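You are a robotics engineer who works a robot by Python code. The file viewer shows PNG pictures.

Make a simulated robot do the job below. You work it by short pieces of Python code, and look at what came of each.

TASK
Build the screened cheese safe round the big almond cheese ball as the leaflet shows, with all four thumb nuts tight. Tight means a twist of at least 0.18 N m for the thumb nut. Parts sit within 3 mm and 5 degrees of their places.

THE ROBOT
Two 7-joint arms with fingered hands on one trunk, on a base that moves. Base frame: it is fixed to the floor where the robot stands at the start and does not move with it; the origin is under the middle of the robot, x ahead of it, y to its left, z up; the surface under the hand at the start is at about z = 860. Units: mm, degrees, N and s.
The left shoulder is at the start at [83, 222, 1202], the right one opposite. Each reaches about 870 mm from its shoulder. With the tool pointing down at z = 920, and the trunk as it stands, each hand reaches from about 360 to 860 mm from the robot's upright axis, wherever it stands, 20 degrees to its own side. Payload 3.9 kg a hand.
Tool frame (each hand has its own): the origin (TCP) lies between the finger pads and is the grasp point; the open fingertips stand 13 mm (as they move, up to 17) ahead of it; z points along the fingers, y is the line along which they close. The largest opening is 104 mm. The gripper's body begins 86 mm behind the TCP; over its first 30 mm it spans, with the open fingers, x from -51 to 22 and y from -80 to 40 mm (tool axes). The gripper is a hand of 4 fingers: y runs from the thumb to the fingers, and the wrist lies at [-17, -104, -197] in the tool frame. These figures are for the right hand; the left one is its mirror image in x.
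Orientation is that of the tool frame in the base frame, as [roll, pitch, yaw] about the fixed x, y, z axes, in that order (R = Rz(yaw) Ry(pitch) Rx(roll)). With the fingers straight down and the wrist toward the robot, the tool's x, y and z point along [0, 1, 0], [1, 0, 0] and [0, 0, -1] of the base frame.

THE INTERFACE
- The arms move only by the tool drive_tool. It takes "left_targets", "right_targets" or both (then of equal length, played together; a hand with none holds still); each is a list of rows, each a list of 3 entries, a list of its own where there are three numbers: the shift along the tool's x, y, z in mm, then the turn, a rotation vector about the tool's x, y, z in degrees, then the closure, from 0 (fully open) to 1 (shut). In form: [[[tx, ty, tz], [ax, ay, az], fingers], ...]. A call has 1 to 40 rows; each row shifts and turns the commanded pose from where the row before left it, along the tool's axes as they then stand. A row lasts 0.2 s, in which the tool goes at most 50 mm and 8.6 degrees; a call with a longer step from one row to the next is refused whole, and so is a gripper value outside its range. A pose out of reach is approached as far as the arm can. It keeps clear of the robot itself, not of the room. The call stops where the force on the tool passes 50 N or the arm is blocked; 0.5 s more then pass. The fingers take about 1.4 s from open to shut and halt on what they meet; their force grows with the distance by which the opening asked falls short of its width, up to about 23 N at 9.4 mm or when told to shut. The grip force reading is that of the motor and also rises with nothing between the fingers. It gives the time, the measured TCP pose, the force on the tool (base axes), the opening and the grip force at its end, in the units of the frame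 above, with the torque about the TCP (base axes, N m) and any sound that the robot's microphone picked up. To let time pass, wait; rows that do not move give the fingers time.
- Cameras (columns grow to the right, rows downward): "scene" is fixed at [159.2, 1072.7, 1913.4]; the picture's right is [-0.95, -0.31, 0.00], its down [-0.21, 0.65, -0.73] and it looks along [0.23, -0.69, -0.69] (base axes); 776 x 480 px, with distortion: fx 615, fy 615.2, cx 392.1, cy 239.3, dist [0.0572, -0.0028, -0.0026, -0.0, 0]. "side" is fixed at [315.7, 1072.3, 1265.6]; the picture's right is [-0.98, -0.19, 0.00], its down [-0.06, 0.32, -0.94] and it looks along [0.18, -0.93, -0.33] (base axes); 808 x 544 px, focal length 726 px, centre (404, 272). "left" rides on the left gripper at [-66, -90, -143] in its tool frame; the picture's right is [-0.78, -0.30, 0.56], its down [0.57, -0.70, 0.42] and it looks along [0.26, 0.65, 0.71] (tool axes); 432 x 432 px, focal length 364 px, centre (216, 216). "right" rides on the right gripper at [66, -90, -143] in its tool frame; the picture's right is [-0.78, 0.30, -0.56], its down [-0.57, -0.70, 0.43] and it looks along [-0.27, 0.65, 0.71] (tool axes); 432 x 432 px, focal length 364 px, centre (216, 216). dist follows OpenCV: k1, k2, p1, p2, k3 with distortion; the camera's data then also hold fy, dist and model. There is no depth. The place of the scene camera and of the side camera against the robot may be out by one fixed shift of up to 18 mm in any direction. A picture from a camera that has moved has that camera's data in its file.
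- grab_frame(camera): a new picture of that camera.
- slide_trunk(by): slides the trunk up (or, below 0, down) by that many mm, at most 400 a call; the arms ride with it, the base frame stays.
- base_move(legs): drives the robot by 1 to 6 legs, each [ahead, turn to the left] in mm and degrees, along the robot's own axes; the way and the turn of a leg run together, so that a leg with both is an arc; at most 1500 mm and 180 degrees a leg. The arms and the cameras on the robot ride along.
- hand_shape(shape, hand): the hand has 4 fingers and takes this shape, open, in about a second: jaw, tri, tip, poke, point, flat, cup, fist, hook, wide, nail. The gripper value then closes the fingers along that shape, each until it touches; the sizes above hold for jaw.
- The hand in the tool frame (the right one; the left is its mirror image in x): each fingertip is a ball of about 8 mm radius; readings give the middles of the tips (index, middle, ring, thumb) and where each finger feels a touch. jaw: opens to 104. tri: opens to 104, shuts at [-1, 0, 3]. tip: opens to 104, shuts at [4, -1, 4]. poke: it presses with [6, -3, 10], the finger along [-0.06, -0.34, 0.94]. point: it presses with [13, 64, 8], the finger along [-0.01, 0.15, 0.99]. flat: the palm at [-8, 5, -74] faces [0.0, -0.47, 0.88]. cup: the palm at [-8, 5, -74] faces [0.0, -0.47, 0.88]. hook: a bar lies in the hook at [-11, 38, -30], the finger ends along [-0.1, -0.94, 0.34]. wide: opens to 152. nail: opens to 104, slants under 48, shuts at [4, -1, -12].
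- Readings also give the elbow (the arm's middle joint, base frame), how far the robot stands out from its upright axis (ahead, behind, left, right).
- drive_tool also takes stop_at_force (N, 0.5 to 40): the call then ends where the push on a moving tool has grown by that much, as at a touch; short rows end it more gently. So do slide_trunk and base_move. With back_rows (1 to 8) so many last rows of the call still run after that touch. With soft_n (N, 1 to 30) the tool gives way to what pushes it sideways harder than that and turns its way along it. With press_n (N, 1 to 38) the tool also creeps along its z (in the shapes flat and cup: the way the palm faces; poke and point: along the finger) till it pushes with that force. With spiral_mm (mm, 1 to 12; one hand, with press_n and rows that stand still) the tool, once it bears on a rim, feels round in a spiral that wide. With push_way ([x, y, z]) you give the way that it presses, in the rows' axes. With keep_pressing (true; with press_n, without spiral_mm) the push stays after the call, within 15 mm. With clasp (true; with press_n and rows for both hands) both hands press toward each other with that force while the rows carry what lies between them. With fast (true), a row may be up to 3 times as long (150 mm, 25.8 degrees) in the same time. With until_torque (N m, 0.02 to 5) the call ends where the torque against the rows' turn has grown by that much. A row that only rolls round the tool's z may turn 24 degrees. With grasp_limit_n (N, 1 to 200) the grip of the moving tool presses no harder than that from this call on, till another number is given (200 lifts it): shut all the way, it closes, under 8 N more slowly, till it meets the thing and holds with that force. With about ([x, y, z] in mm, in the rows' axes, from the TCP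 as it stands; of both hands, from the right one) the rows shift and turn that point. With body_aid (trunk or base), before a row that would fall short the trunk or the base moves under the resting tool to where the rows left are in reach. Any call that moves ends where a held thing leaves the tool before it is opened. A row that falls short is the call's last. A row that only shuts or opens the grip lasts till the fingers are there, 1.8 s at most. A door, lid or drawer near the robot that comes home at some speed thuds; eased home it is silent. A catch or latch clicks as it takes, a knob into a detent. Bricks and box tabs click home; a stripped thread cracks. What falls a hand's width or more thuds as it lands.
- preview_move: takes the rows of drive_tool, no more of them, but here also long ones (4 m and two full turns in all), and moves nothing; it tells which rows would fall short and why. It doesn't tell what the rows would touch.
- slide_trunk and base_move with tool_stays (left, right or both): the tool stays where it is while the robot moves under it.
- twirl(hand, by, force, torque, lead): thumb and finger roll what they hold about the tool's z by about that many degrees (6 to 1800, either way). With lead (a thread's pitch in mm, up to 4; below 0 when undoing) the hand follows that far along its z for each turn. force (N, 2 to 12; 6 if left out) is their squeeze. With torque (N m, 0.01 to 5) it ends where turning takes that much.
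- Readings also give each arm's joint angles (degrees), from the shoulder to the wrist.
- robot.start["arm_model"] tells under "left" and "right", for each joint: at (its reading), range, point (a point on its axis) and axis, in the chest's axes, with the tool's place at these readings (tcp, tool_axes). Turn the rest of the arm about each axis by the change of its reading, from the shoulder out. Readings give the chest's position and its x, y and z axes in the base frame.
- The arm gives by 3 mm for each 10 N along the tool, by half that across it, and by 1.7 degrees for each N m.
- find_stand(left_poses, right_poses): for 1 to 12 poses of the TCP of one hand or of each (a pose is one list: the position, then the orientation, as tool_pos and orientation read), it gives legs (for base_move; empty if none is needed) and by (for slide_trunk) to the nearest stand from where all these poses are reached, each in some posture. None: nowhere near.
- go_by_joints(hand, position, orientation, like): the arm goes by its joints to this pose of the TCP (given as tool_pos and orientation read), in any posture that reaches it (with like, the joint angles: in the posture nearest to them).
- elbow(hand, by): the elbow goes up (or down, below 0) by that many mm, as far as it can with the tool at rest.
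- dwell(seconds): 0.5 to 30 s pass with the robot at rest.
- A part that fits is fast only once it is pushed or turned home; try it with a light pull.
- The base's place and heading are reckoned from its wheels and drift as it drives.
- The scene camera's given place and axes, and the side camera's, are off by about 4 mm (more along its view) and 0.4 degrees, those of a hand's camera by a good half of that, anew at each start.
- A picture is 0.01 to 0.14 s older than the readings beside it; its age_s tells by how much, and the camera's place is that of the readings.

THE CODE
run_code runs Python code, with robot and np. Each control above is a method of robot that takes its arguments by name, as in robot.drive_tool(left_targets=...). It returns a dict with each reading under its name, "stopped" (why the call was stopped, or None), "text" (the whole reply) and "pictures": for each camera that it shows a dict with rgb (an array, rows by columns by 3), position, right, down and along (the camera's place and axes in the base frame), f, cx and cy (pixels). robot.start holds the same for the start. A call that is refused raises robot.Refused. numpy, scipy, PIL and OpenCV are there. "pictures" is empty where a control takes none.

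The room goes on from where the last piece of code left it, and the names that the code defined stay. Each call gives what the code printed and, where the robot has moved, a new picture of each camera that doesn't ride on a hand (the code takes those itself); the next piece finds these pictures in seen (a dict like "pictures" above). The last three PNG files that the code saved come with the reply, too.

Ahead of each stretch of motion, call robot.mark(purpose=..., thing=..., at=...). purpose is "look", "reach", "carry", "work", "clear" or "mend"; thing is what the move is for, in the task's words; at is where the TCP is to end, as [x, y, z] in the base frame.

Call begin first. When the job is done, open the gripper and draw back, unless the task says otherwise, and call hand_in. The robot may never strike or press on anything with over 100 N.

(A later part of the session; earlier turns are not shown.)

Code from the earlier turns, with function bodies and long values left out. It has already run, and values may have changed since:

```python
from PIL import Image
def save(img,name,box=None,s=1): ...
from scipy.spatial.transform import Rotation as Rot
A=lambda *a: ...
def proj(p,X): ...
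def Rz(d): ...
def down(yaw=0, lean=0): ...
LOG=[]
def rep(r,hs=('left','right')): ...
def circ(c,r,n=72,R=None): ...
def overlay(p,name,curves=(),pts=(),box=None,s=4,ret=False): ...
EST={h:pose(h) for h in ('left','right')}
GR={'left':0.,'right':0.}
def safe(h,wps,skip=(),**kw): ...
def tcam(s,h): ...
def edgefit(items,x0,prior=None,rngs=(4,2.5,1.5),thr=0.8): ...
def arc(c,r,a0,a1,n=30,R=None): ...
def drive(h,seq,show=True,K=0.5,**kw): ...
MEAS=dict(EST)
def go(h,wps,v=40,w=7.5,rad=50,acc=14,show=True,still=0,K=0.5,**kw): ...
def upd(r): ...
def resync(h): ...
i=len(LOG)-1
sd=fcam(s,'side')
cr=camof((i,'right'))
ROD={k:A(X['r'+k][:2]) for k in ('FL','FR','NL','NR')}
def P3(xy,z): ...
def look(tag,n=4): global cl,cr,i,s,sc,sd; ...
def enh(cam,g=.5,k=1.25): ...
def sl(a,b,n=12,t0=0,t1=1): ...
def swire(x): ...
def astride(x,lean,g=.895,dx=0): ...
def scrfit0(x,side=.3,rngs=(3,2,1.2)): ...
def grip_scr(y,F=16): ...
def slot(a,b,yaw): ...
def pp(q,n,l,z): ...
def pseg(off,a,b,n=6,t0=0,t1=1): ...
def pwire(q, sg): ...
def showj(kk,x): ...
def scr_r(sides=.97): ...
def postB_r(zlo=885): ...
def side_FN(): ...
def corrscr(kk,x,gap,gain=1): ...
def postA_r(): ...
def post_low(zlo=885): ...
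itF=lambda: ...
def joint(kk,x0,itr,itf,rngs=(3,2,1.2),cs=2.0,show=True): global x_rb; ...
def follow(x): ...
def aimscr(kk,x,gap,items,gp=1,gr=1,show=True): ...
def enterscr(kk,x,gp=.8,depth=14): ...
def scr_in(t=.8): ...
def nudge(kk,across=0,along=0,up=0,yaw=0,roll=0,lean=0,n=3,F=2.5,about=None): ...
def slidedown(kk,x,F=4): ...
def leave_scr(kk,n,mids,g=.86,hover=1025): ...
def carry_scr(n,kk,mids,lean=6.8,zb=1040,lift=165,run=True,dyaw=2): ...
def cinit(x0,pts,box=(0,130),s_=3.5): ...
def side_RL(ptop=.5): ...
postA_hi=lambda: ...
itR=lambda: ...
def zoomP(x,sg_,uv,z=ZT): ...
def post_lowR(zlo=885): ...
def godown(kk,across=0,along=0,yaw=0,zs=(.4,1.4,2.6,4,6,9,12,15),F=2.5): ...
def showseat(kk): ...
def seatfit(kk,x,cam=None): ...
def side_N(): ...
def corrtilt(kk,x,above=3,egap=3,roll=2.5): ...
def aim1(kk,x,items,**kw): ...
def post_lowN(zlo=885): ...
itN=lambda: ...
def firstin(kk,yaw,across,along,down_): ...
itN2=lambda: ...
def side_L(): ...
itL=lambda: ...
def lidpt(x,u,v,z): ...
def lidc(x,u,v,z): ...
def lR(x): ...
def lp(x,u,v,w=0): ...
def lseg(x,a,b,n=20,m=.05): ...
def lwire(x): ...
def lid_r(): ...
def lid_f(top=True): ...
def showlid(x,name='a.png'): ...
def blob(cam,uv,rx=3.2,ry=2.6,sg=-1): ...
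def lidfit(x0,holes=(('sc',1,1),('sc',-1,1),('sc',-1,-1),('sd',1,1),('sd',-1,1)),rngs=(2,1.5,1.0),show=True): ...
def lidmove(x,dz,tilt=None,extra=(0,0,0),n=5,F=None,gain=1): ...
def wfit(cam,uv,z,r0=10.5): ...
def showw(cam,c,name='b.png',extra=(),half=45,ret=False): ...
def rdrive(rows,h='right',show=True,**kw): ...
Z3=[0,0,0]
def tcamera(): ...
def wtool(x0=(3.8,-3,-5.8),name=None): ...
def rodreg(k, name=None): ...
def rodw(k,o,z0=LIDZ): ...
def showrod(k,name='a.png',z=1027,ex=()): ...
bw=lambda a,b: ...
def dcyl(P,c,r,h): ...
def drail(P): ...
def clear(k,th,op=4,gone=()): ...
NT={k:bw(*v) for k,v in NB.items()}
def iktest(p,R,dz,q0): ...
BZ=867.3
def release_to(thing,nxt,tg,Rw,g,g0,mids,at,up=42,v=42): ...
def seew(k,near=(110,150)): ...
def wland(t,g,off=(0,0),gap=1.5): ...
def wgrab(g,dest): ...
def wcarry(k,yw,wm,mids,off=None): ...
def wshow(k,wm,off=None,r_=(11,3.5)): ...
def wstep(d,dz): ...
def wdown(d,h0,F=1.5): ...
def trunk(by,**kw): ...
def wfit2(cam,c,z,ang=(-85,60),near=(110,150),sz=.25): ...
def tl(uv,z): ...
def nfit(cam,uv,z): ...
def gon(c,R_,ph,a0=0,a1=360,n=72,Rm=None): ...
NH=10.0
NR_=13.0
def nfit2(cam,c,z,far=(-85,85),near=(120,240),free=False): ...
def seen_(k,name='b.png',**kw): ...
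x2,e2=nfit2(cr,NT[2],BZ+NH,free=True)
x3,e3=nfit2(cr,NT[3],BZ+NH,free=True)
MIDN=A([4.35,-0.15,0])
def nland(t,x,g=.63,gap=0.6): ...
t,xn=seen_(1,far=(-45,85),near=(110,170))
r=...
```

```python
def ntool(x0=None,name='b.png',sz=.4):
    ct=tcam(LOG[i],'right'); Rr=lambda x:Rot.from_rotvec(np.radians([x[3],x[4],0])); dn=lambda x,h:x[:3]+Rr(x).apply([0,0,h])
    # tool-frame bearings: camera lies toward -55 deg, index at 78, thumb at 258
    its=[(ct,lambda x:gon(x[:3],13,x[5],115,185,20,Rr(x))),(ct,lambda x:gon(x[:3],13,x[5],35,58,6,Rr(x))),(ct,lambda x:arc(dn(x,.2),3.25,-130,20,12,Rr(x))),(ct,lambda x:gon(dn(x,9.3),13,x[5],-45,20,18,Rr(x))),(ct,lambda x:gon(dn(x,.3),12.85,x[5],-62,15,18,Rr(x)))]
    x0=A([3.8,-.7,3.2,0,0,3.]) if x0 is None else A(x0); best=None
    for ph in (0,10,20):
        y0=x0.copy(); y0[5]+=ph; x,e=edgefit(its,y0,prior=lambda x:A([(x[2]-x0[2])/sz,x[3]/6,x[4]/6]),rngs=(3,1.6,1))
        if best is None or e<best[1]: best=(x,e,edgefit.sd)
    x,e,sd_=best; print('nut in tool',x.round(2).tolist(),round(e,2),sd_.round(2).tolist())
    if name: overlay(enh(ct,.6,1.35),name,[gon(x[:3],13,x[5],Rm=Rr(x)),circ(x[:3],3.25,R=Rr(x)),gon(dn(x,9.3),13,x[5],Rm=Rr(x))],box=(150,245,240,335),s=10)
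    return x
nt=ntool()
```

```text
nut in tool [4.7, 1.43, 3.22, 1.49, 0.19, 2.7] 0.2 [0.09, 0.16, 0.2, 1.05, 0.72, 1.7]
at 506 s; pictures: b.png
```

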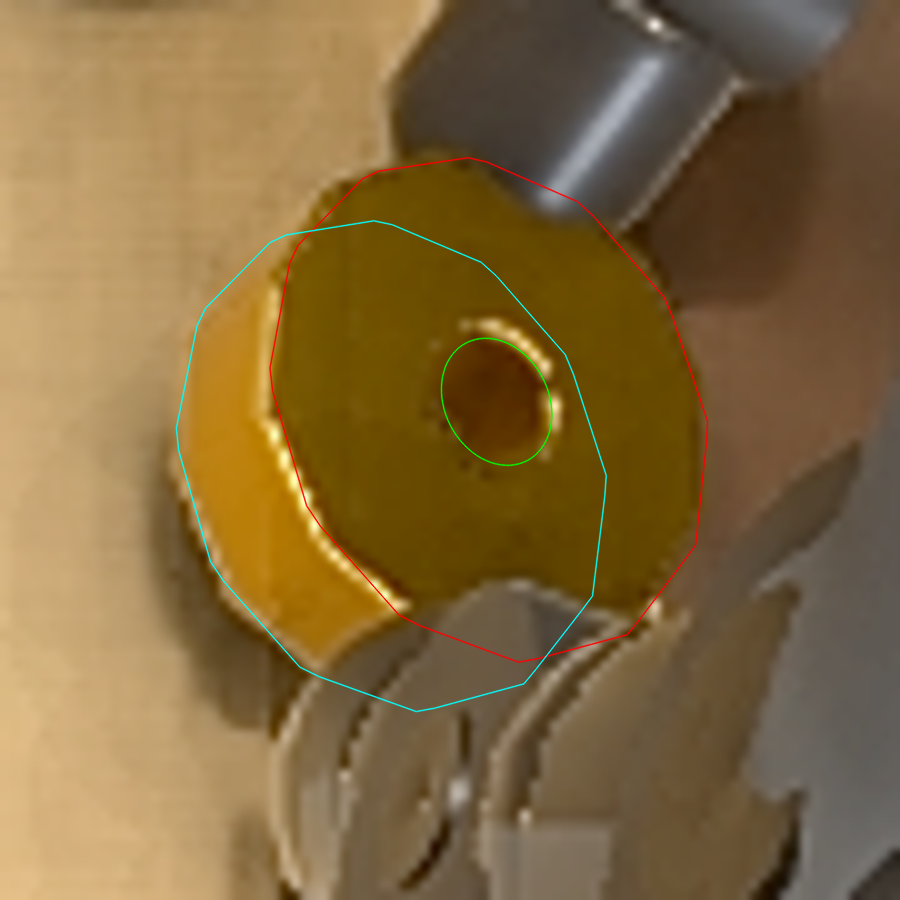

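```python
def ntool(x0=None,name='b.png',sz=.3):
    ct=tcam(LOG[i],'right'); Rr=lambda x:Rot.from_rotvec(np.radians([x[3],x[4],0])); dn=lambda x,h:x[:3]+Rr(x).apply([0,0,h])
    its=[(ct,lambda x:gon(x[:3],12.9,x[5],115,185,20,Rr(x))),(ct,lambda x:gon(x[:3],12.9,x[5],30,58,8,Rr(x))),(ct,lambda x:arc(dn(x,.2),3.3,-130,20,12,Rr(x))),(ct,lambda x:gon(dn(x,9.3),13,x[5],-45,15,18,Rr(x))),(ct,lambda x:gon(dn(x,0),12.75,x[5],-62,5,24,Rr(x)),(-1,-1,-.5))]
    x0=A([4.7,1.2,3.2,0,0,0.]) if x0 is None else A(x0); best=None
    for ph in range(0,30,4):
        y0=x0.copy(); y0[5]=ph; x,e=edgefit(its[:4]+[its[4][:2]],y0,prior=lambda x:A([(x[2]-x0[2])/sz,x[3]/5,x[4]/5]),rngs=(2.5,1.4,1))
        sc_=np.mean(np.concatenate([np.minimum(np.abs(((proj(ct,it_[1](x))-E[0])*E[1]).sum(1)),.8) for it_,E in zip(its,edgefit.E)]))
        if best is None or sc_<best[1]: best=(x,sc_,edgefit.sd)
    x,e,sd_=best; print('nut in tool',x.round(2).tolist(),round(e,2),sd_.round(2).tolist())
    if name: overlay(enh(ct,.6,1.35),name,[gon(x[:3],13,x[5],Rm=Rr(x)),circ(x[:3],3.25,R=Rr(x)),gon(dn(x,9.3),13,x[5],Rm=Rr(x))],box=(150,245,240,335),s=8)
    ntool.bot=dn(x,10); return x
nt=ntool(name='c.png')
def ncarry(k,yw,mids,off,h=10):
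    Rp=down(yw); tg=P3(ROD[k],1031.8+h)-Rp.apply(ntool.bot)-A(off)
    wps=[(A(m),down(yy),1) for m,yy in mids]+[(tg+A([0,0,32]),Rp,1),(tg,Rp,1)]; kw=dict(v=36,acc=7,rad=55)
    if safe('right',wps,**kw):
        r=go('right',wps,still=1,K=0,**kw); look('n hover '+k,8); return r
def nshow(k,x,off):
    off=A(off); pm,Rm=MEAS['right']; Rr=Rm*Rot.from_rotvec(np.radians([x[3],x[4],0])); top=pm+Rm.apply(x[:3]); bot=top+Rr.apply([0,0,10]); b2=top+Rr.apply([0,0,9.5])
    u=proj(cr,bot); box=(round(u[0])-45,round(u[1])-40,round(u[0])+35,round(u[1])+40)
    a=overlay(enh(cr,.6,1.35),'',rodw(k,off,1021.6)+[circ(bot,3.3,R=Rr),gon(b2,13,x[5],Rm=Rr),circ(P3(ROD[k],1021.6)-off,11)],box=box,s=8.5,ret=True); b=overlay(enh(cr,.6,1.35),'',box=box,s=8.5,ret=True)
    u2=proj(sd,bot); box2=(round(u2[0])-20,round(u2[1])-18,round(u2[0])+20,round(u2[1])+22)
    c=overlay(enh(sd,.6,1.3),'',rodw(k,0,1021.6)+[gon(top+off,13,x[5],Rm=Rr),gon(b2+off,13,x[5],Rm=Rr)],box=box2,s=17,ret=True); d=overlay(enh(sd,.6,1.3),'',box=box2,s=17,ret=True)
    Image.fromarray(np.vstack([np.hstack([a,b]),np.hstack([c,d])])).save('a.png'); print('model bottom - rod tip',(bot+off-P3(ROD[k],1031.8)).round(2))
offF=(2.0,-0.5,1.0)
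r=ncarry('FL',36,[((636,-160,1020),38),((595,0,1092),36)],offF); nt=ntool(nt); nshow('FL',nt,offF)
```

```text
nut in tool [4.98, 1.78, 3.24, 1.0, -1.63, -4.31] 0.26 [0.09, 0.14, 0.18, 0.91, 0.81, 1.46]
check ({'upper': (270, 'lidR'), 'fore': (149, 'knob'), 'hand': (97, 'knob'), 'cam': (132, 'knob')}, np.float64(0.2), array([ 50.,  33., -68.,  99.,  25., -68.,  65.])) every row is in reach
t 510.3 stopped: None
  right [543.2, 231.4, 1053.4] [-180.0, -0.1, 125.7] F [0.1, 0.3, -0.8] T [0.04, -0.01, -0.02] w 19.3 g 6.6 el [406.8, -188.7, 1256.6] q [50.5, 32.7, -68.4, 98.7, 25.4, -67.5, 64.8]
    right_touch : [[7.4, 10.3, 4.2], None, None, [1.6, -12.1, 3.1]]
    right joints allow a turn about the tool's z of : [120.0, -120.0]
  fused [ 542.46  231.35 1054.34] meas-target [1.06 1.62 0.3 ] [ 0.17  0.09 -0.31] rows 23
nut in tool [5.63, 1.68, 3.17, 1.25, -0.9, 25.76] 0.2 [0.1, 0.17, 0.23, 0.9, 0.75, 1.45]
model bottom - rod tip [ 0.5  2.2 10.4]
at 510 s; pictures: scene, side, c.png, b.png, a.png
```

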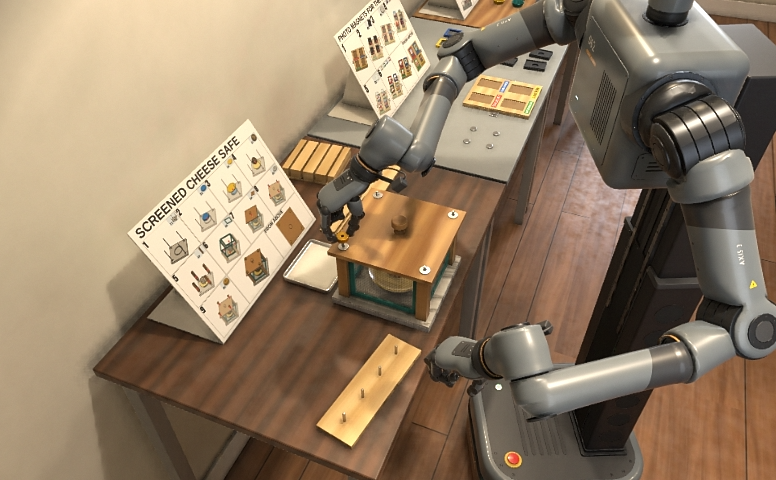

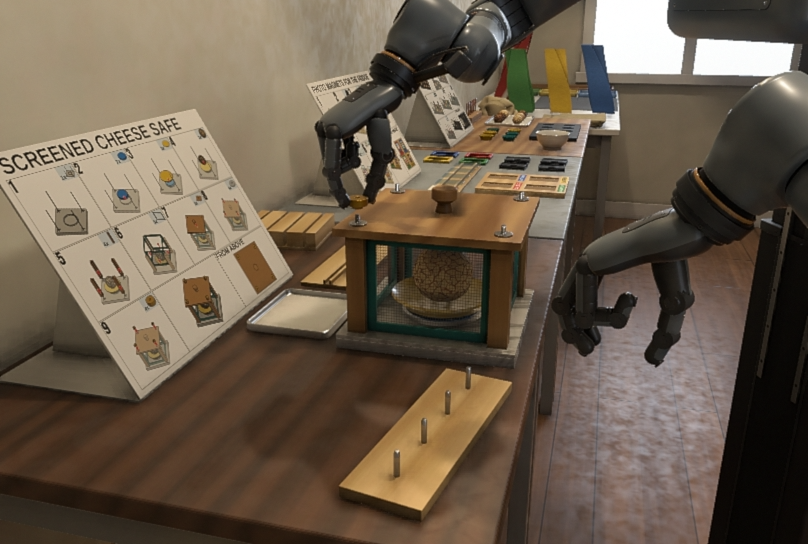

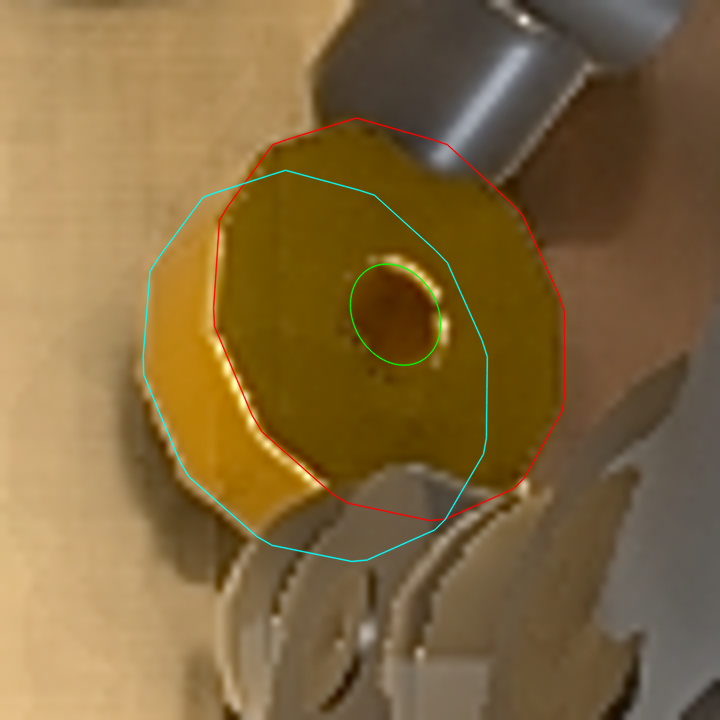

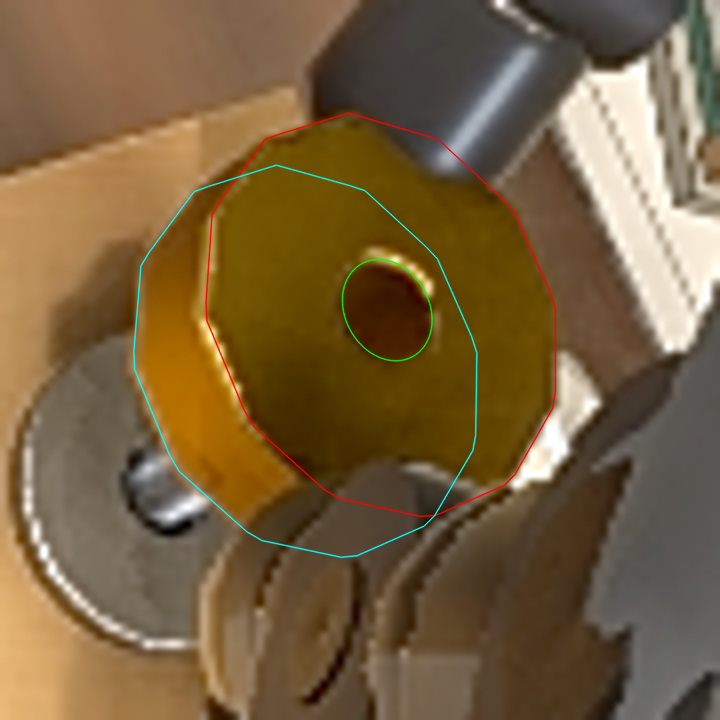

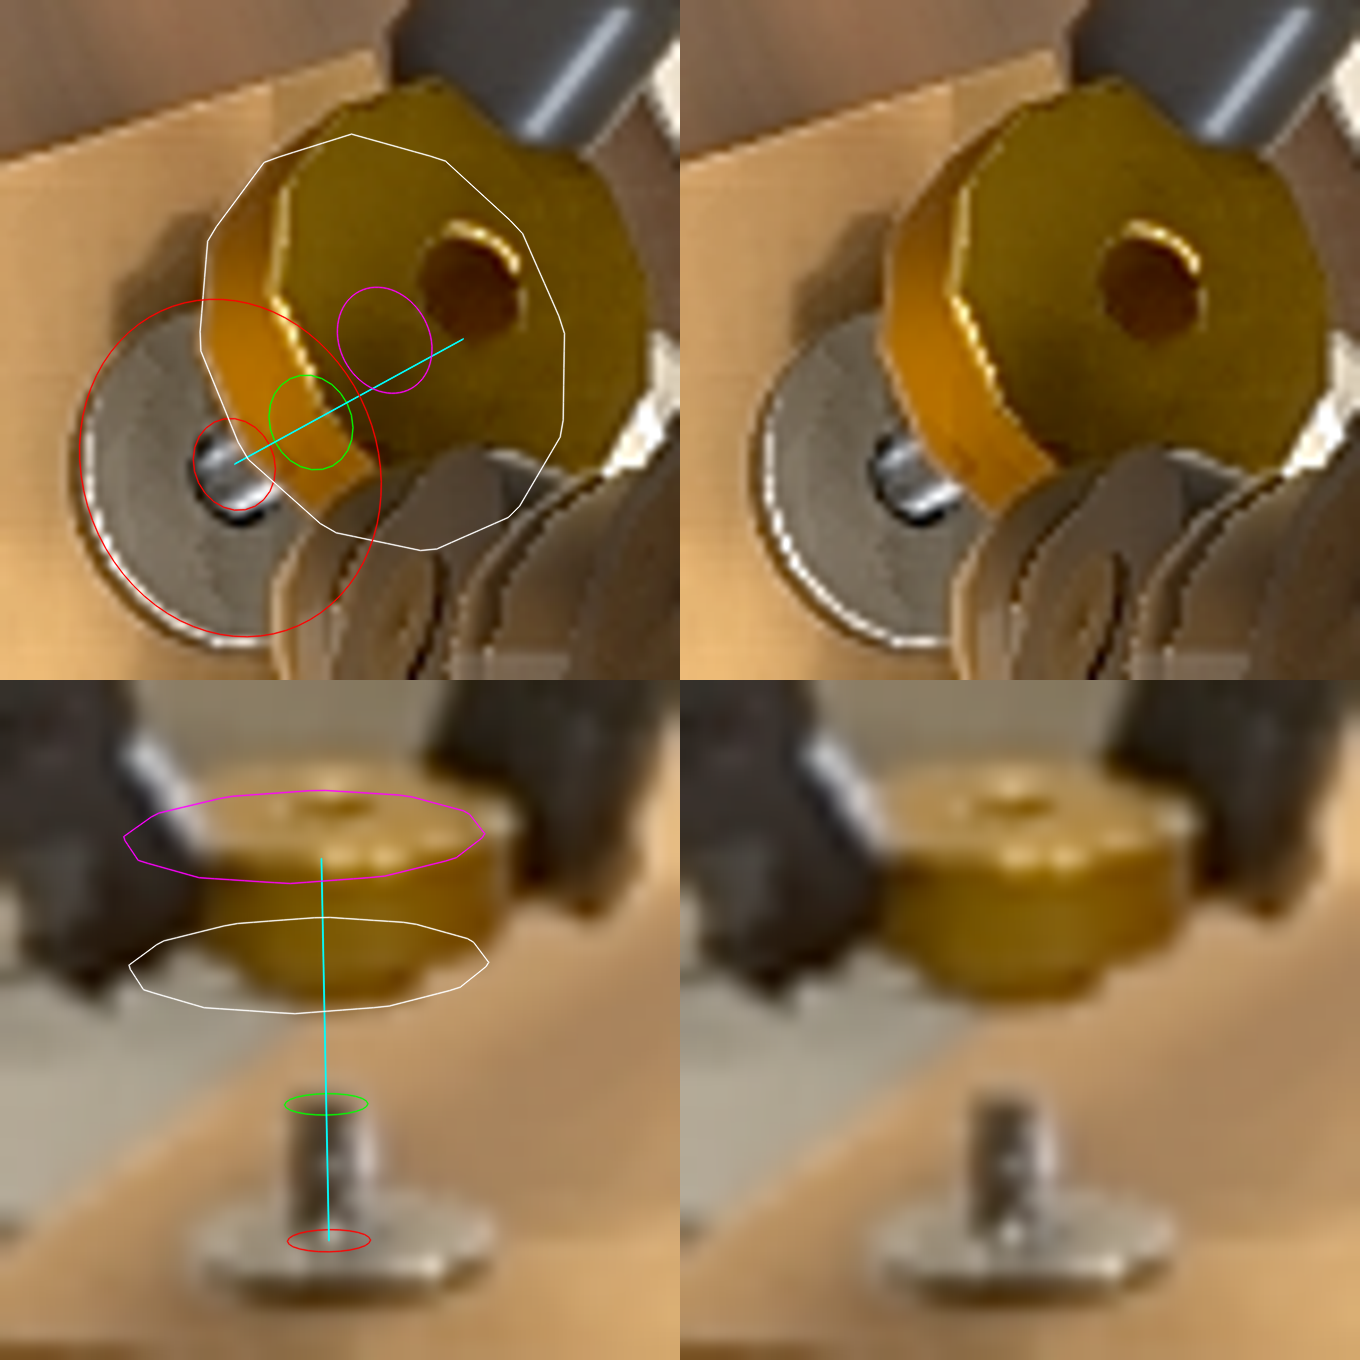

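```python
NH=12.8
def nshow(k,x,off):
    off=A(off); pm,Rm=MEAS['right']; Rr=Rm*Rot.from_rotvec(np.radians([x[3],x[4],0])); top=pm+Rm.apply(x[:3]); bot=top+Rr.apply([0,0,NH]); b2=top+Rr.apply([0,0,9.5])
    u=proj(cr,bot); box=(round(u[0])-42,round(u[1])-42,round(u[0])+38,round(u[1])+38)
    a=overlay(enh(cr,.6,1.35),'',rodw(k,off,1021.6)+[circ(bot,3.3,R=Rr),gon(b2,13,x[5],Rm=Rr),circ(P3(ROD[k],1021.6)-off,11)],box=box,s=8.5,ret=True); b=overlay(enh(cr,.6,1.35),'',box=box,s=8.5,ret=True)
    u2=proj(sd,bot); box2=(round(u2[0])-20,round(u2[1])-20,round(u2[0])+20,round(u2[1])+20)
    c=overlay(enh(sd,.6,1.3),'',rodw(k,0,1021.6)+[gon(top+off,13,x[5],Rm=Rr),circ(bot+off,6.5,R=Rr),gon(b2+off,13,x[5],Rm=Rr)],box=box2,s=17,ret=True); d=overlay(enh(sd,.6,1.3),'',box=box2,s=17,ret=True)
    Image.fromarray(np.vstack([np.hstack([a,b]),np.hstack([c,d])])).save('a.png'); print('model bottom - rod tip',(bot+off-P3(ROD[k],1031.8)).round(2))
r=wstep(A([0.0,-2.4]),5.5); look('n1 low',8); nt=ntool([6.6,0.1,0.8,1,-1,0],name=None); offF=(2.0,-0.1,1.0); nshow('FL',nt,offF)
```

```text
t 511.4 stopped: None
  right [542.9, 226.6, 1048.4] [-180.0, -0.1, 125.8] F [0.2, -0.4, 0.3] T [0.03, -0.01, 0.04] w 19.3 g 7.2 el [403.9, -193.8, 1254.8] q [49.8, 33.1, -68.5, 98.6, 24.8, -66.7, 64.7]
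    right_touch : [[7.0, 10.4, 3.8], None, None, [2.6, -11.0, 3.0]]
    right joints allow a turn about the tool's z of : [120.0, -120.0]
  fused [ 542.71  226.87 1048.64] meas-target [ 1.32 -0.47  0.1 ] [ 0.15  0.09 -0.19] rows 5
nut in tool [6.44, 0.15, 0.83, 1.86, 0.04, 26.49] 0.17 [0.08, 0.12, 0.16, 0.81, 0.66, 1.31]
model bottom - rod tip [-1.2 -2.1  4.2]
at 511 s; pictures: scene, side, a.png
```

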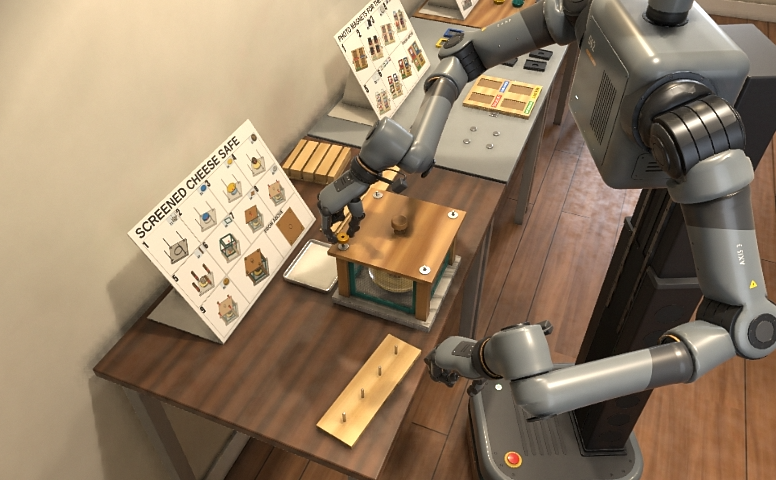

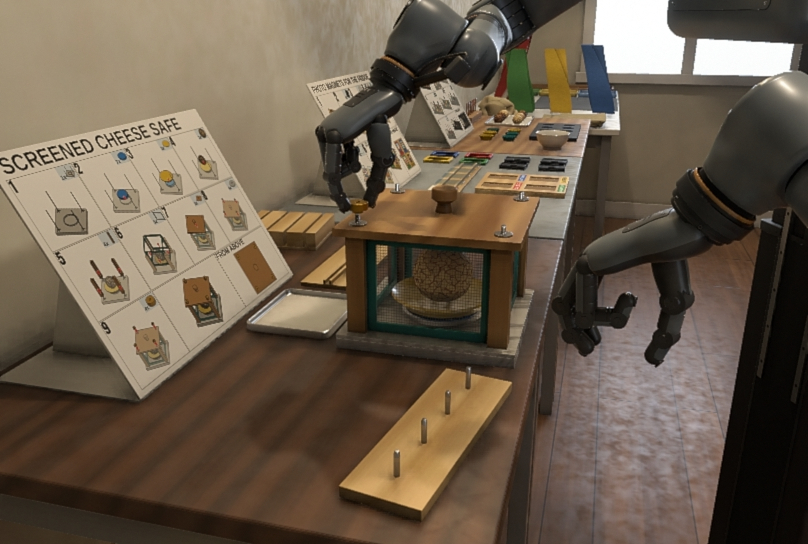

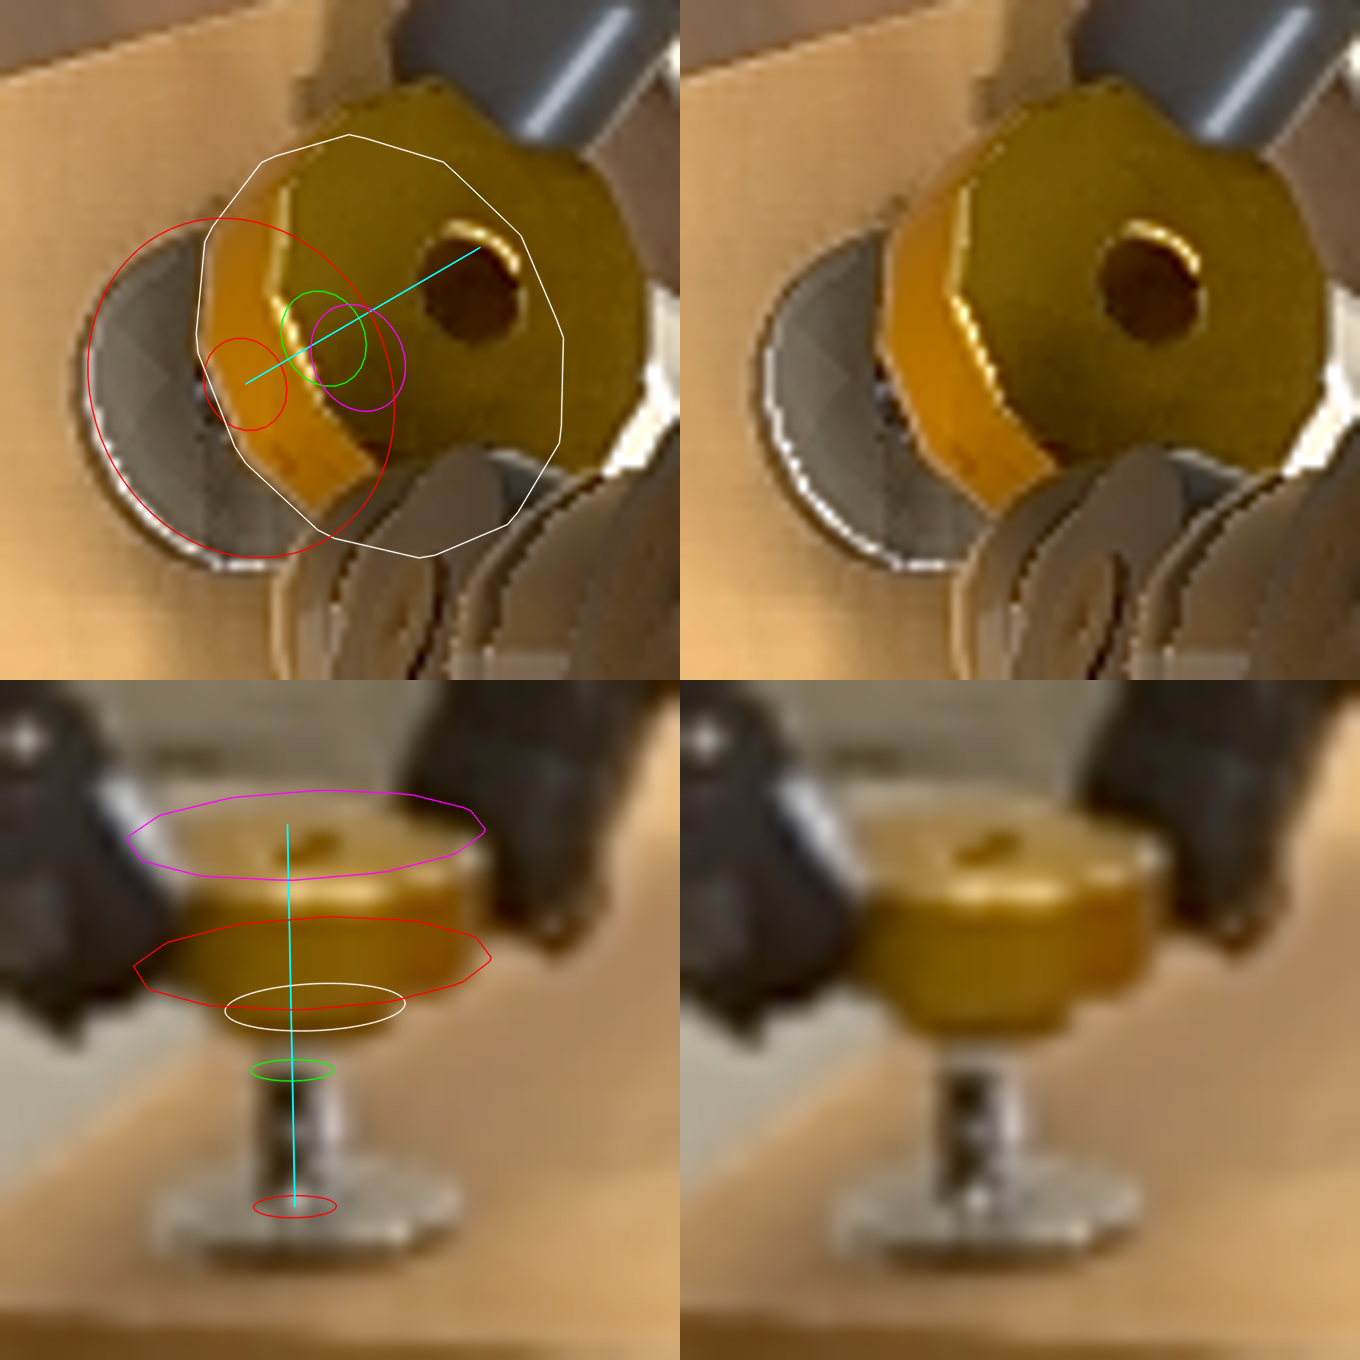

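```python
def ntouch(d,h0,F=1.8,deep=4.5):
    p0,R0=EST['right']; z0=MEAS['right'][0][2]; d=np.r_[d,0]
    zs=([h0*.3,h0*.6] if h0>5 else [h0*.1,h0*.3])+[h0-1.3,h0-.4]+list(np.arange(h0+.5,h0+deep+.1,1.0))
    r=drive('right',[(p0+d-A([0,0,z]),R0,1) for z in zs],K=0,stop_at_force=F); print('below tip',z0-MEAS['right'][0][2]-h0); return r
r=ntouch(A([0.0,1.4]),3.2); look('n1 touch',8); nt=ntool(nt,name=None); nshow('FL',nt,offF)
```

```text
t 513.5 stopped: None
  right [543.2, 227.1, 1041.1] [-180.0, -0.1, 125.7] F [-0.1, -0.5, -1.1] T [-0.01, -0.01, -0.01] w 18.9 g 6.8 el [403.5, -190.4, 1245.4] q [49.4, 32.4, -69.0, 97.5, 24.1, -65.9, 64.9]
    right_touch : [[7.2, 11.8, 3.9], None, None, [1.1, -11.8, 2.9]]
    right joints allow a turn about the tool's z of : [110.0, -120.0]
  fused [ 542.89  228.11 1040.84] meas-target [ 1.5  -0.62  0.  ] [ 0.19  0.11 -0.26] rows 9
below tip 4.601479063457918
nut in tool [6.01, 0.46, 0.84, 1.3, 1.41, -5.33] 0.13 [0.07, 0.12, 0.15, 0.73, 0.57, 1.2]
model bottom - rod tip [-0.6 -0.7 -3.6]
at 514 s; pictures: scene, side, a.png
```

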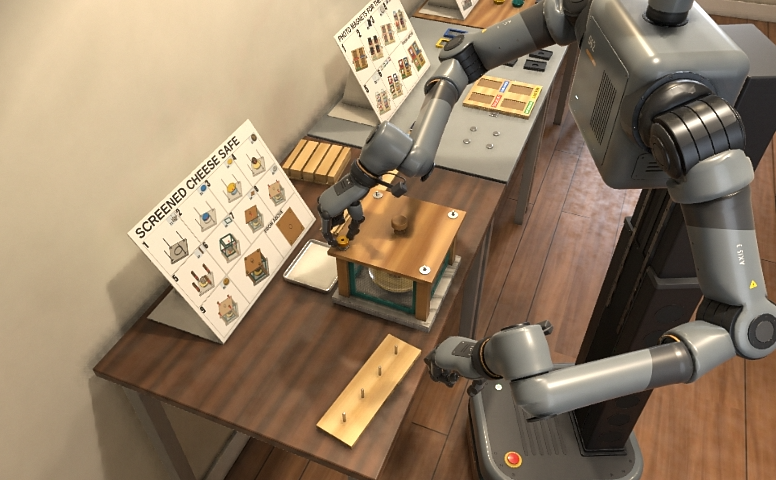

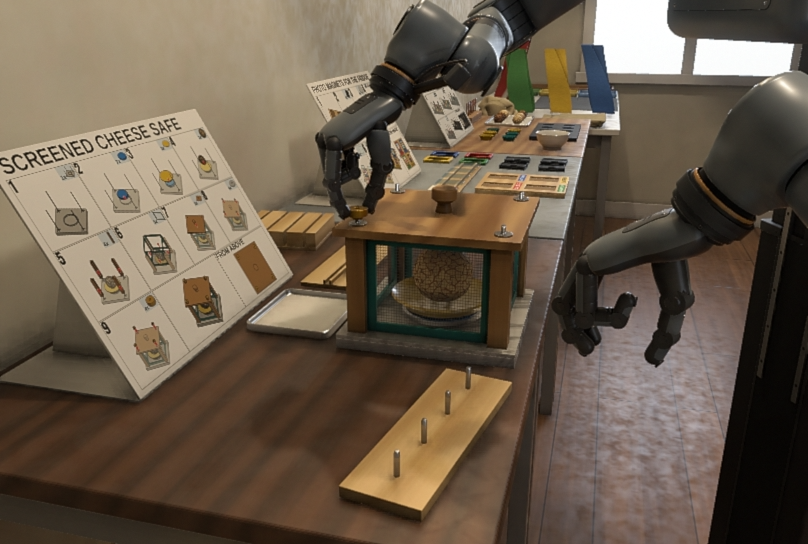

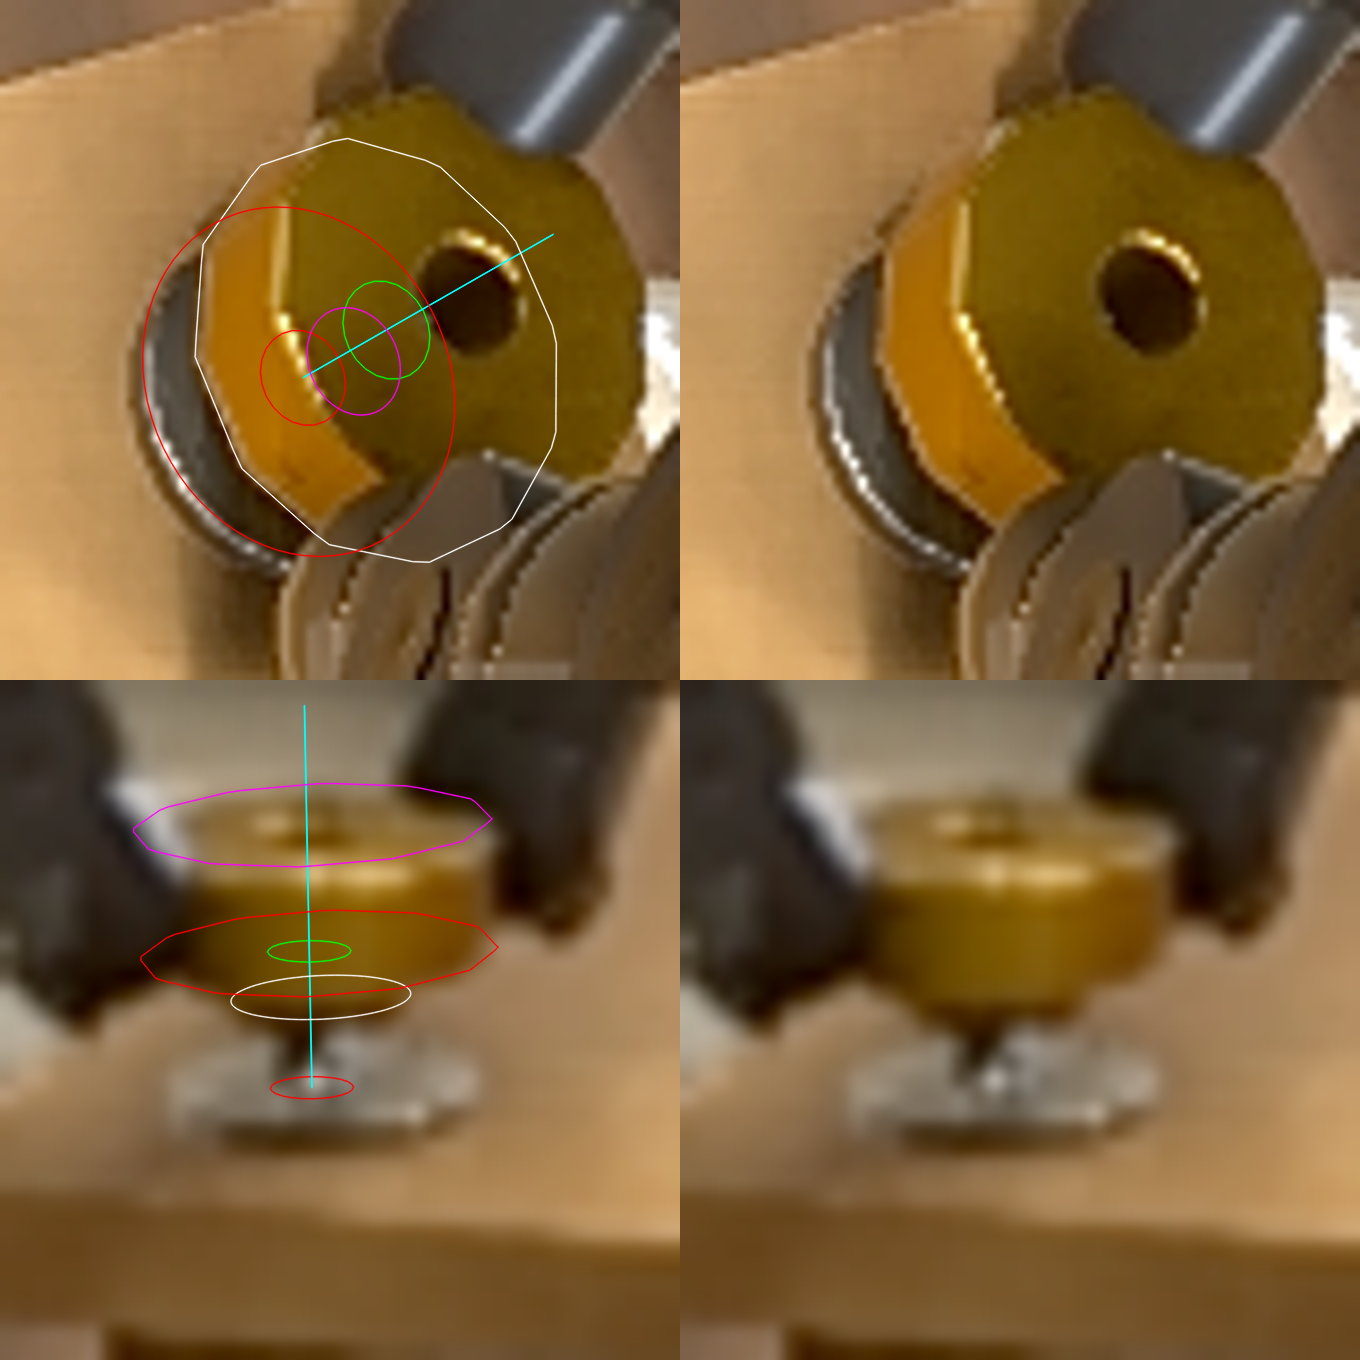

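```python
p0,R0=EST['right']; z0=MEAS['right'][0][2]
r=drive('right',[(p0+A([0,.2,-z]),R0,1) for z in (.7,1.4,2.1,2.8,3.5,4.2,5,5.8,6.6)],K=0,stop_at_force=2.0); print(z0-MEAS['right'][0][2])
look('n1 thread',8); nt=ntool(nt,name=None); nshow('FL',nt,offF)
```

```text
t 514.7 stopped: stopped in row 3 (right hand): the force on the tool changed by as much as was asked; the commanded pose now lies on the row's line, as far along as the tool got
  right [544.2, 227.2, 1039.3] [-180.0, -0.1, 125.7] F [2.0, -0.1, -0.8] T [0.0, -0.02, 0.0] w 18.6 g 7.0 el [403.5, -190.4, 1245.4] q [49.2, 32.4, -69.0, 97.5, 23.9, -65.9, 65.0]
    right_touch : [[7.8, 12.2, 4.6], None, None, [1.7, -10.5, 3.8]]
    right joints allow a turn about the tool's z of : [110.0, -120.0]
    stopped in row 3 (right hand) : the force on the tool changed by as much as was asked; the commanded pose now lies on the row's line, as far along as the tool got
  fused [ 542.34  228.64 1039.34] meas-target [ 0.94 -0.29  5.11] [ 0.21  0.14 -0.3 ] rows 9
1.4939408277109578
nut in tool [5.86, 0.86, 0.88, 1.55, 1.31, 24.27] 0.13 [0.08, 0.13, 0.17, 0.77, 0.63, 1.28]
model bottom - rod tip [-0.8 -0.1 -5.1]
at 515 s; pictures: scene, side, a.png
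```

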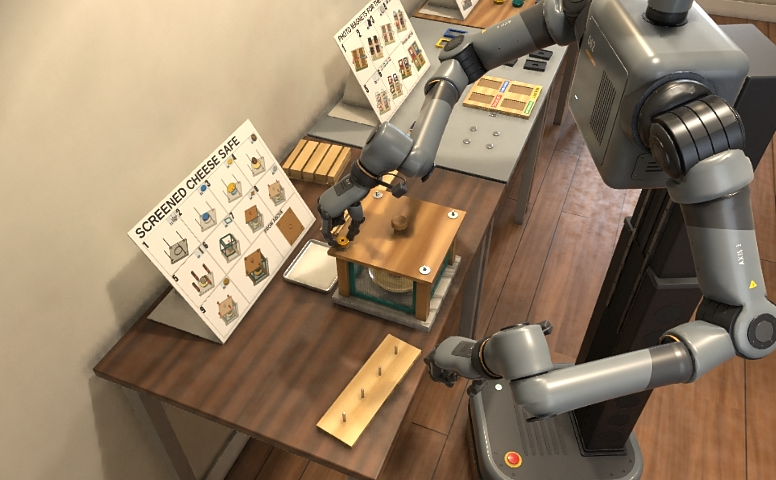

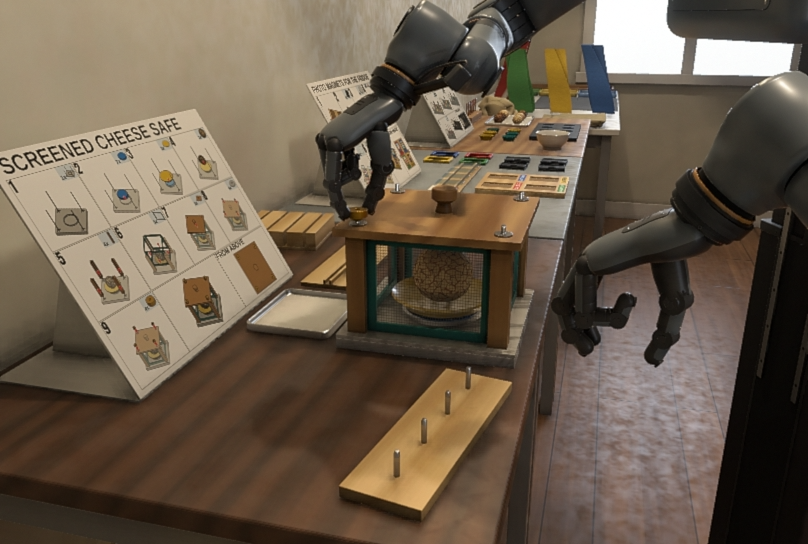

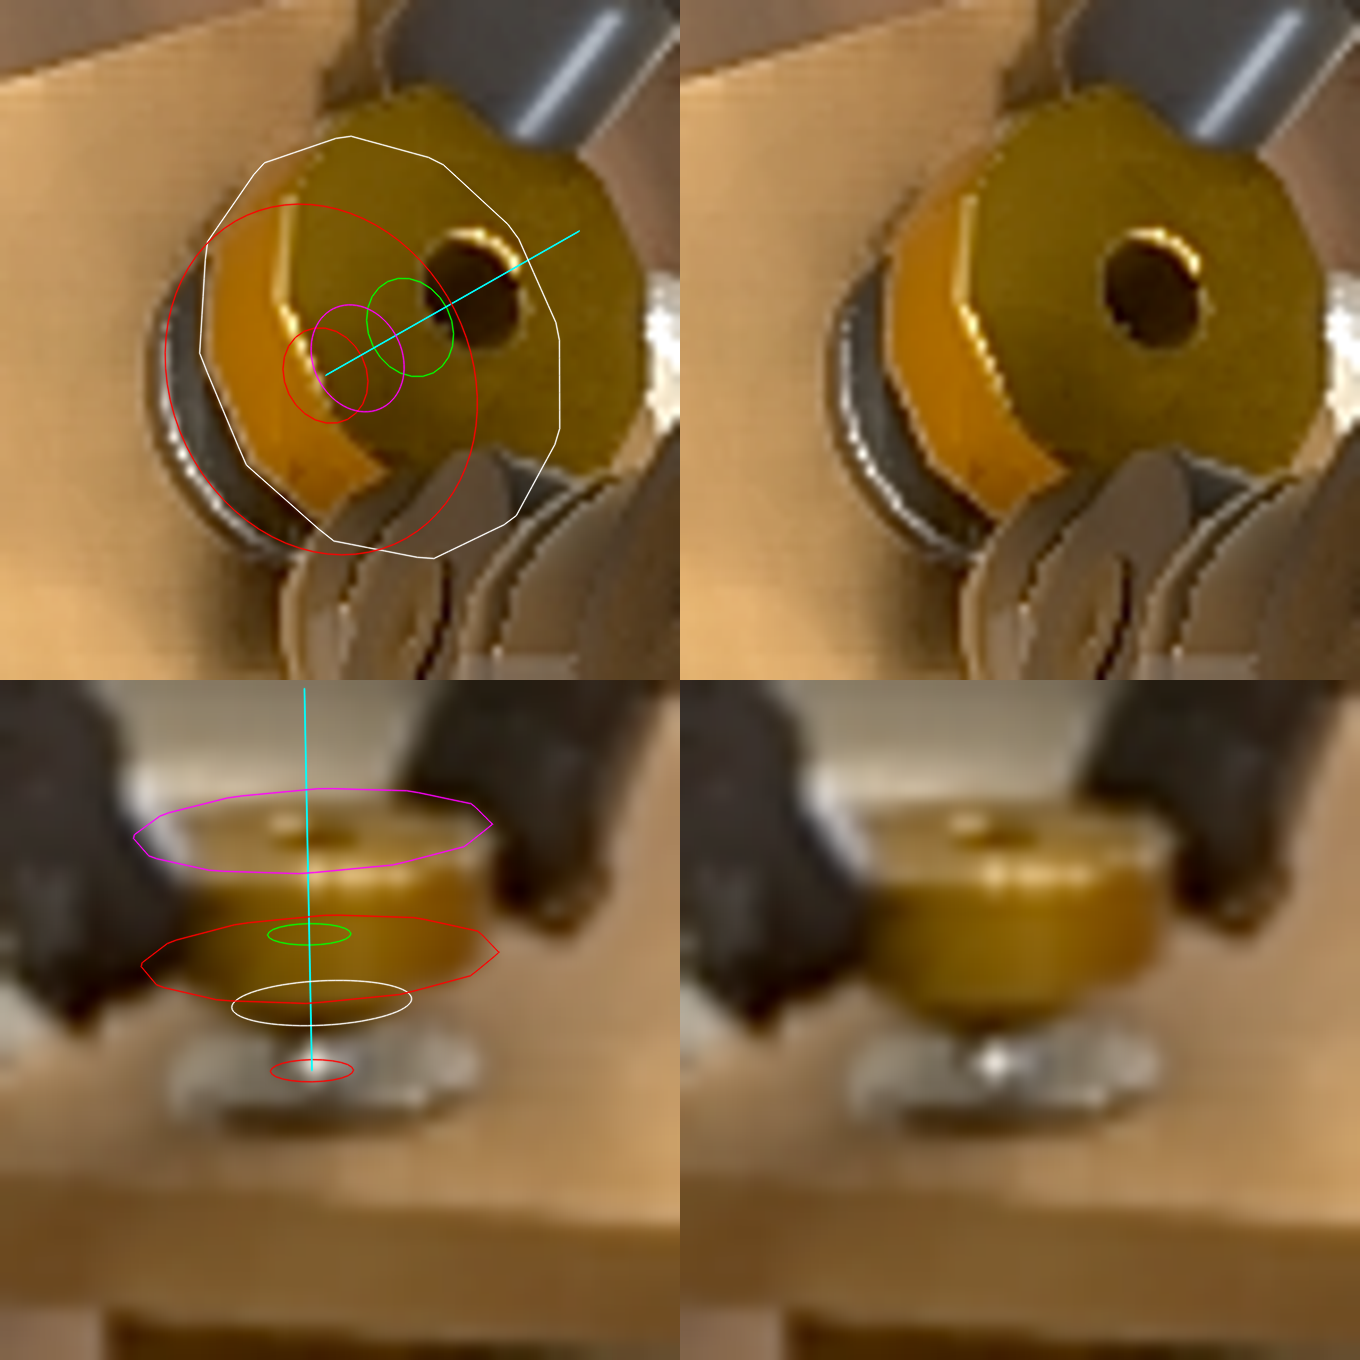

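```python
robot.mark(purpose='work',thing='thumb nut',at=(MEAS['right'][0]-A([0,0,4.6])).round().tolist())
def tw(**kw):
    r=robot.twirl(hand='right',**kw); upd(r); resync('right'); GR['right']=max(0,1-r['right_gripper_width']/104); rep(r,('right',)); print('  fused',MEAS['right'][0].round(2),r['right_fingertips']); return r
r=tw(by=360,lead=1.0,torque=0.1); print(r['text'][:600])
look('n1 tw1',8); nt=ntool(nt,name=None,sz=1.0); nshow('FL',nt,offF)
```

```text
t 575.3 stopped: None
  right [531.6, 231.9, 1040.0] [-179.8, -0.9, 159.4] F [0.2, 0.7, -0.3] T [0.03, 0.0, 0.01] w 28.5 g 0.1 el [409.0, -205.8, 1261.3] q [49.7, 36.1, -65.3, 96.9, 47.4, -50.9, 22.4]
    left_mean force : [0.04, -0.04, -0.09]
    right_mean force : [-1.1, -0.72, 0.86]
    fingers rolled : 326.0
    strokes : 8
  fused [ 530.8  232.1 1039.6] [[9.9, 22.1, 4.7], [-11.5, -2.5, -46.0], [-30.4, -6.7, -54.3], [0.8, -24.4, 3.1]]
t: 575.3
left_tool_pos: [238.0, 451.5, 983.9]
left_orientation: [180.0, 0.1, 70.2]
left_force: [0.7, -0.1, -0.1]
left_mean force: [0.04, -0.04, -0.09]
left_torque: [0.0, 0.05, -0.03]
left_gripper_width: 41.3
left_gripper_force: 0.0
left_shape: tri
left_fingertips: [[-9.8, 28.6, 3.7], [11.0, 28.4, 4.3], [29.2, -7.1, -54.4], [-0.1, -28.5, 3.1]]
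left_joint angles: [-23.4, 29.5, 18.6, 106.2, -113.8, 70.8, 120.3]
left_elbow: [-150.5, 338.5, 1166.9]
right_tool_pos: [531.6, 231.9, 1040.0]
right_orientation: [-179.8, -0.9, 159.4]
right_force: [0.2, 0.7, -0.3]
right_mean force: [-1.1, -0.72, 0.86]
righ
nut in tool [6.49, 1.85, 0.76, -0.05, -0.78, 9.21] 0.37 [0.22, 0.39, 0.54, 1.43, 1.02, 2.92]
model bottom - rod tip [-14.6   2.   -4.7]
at 575 s; pictures: scene, side, a.png
```

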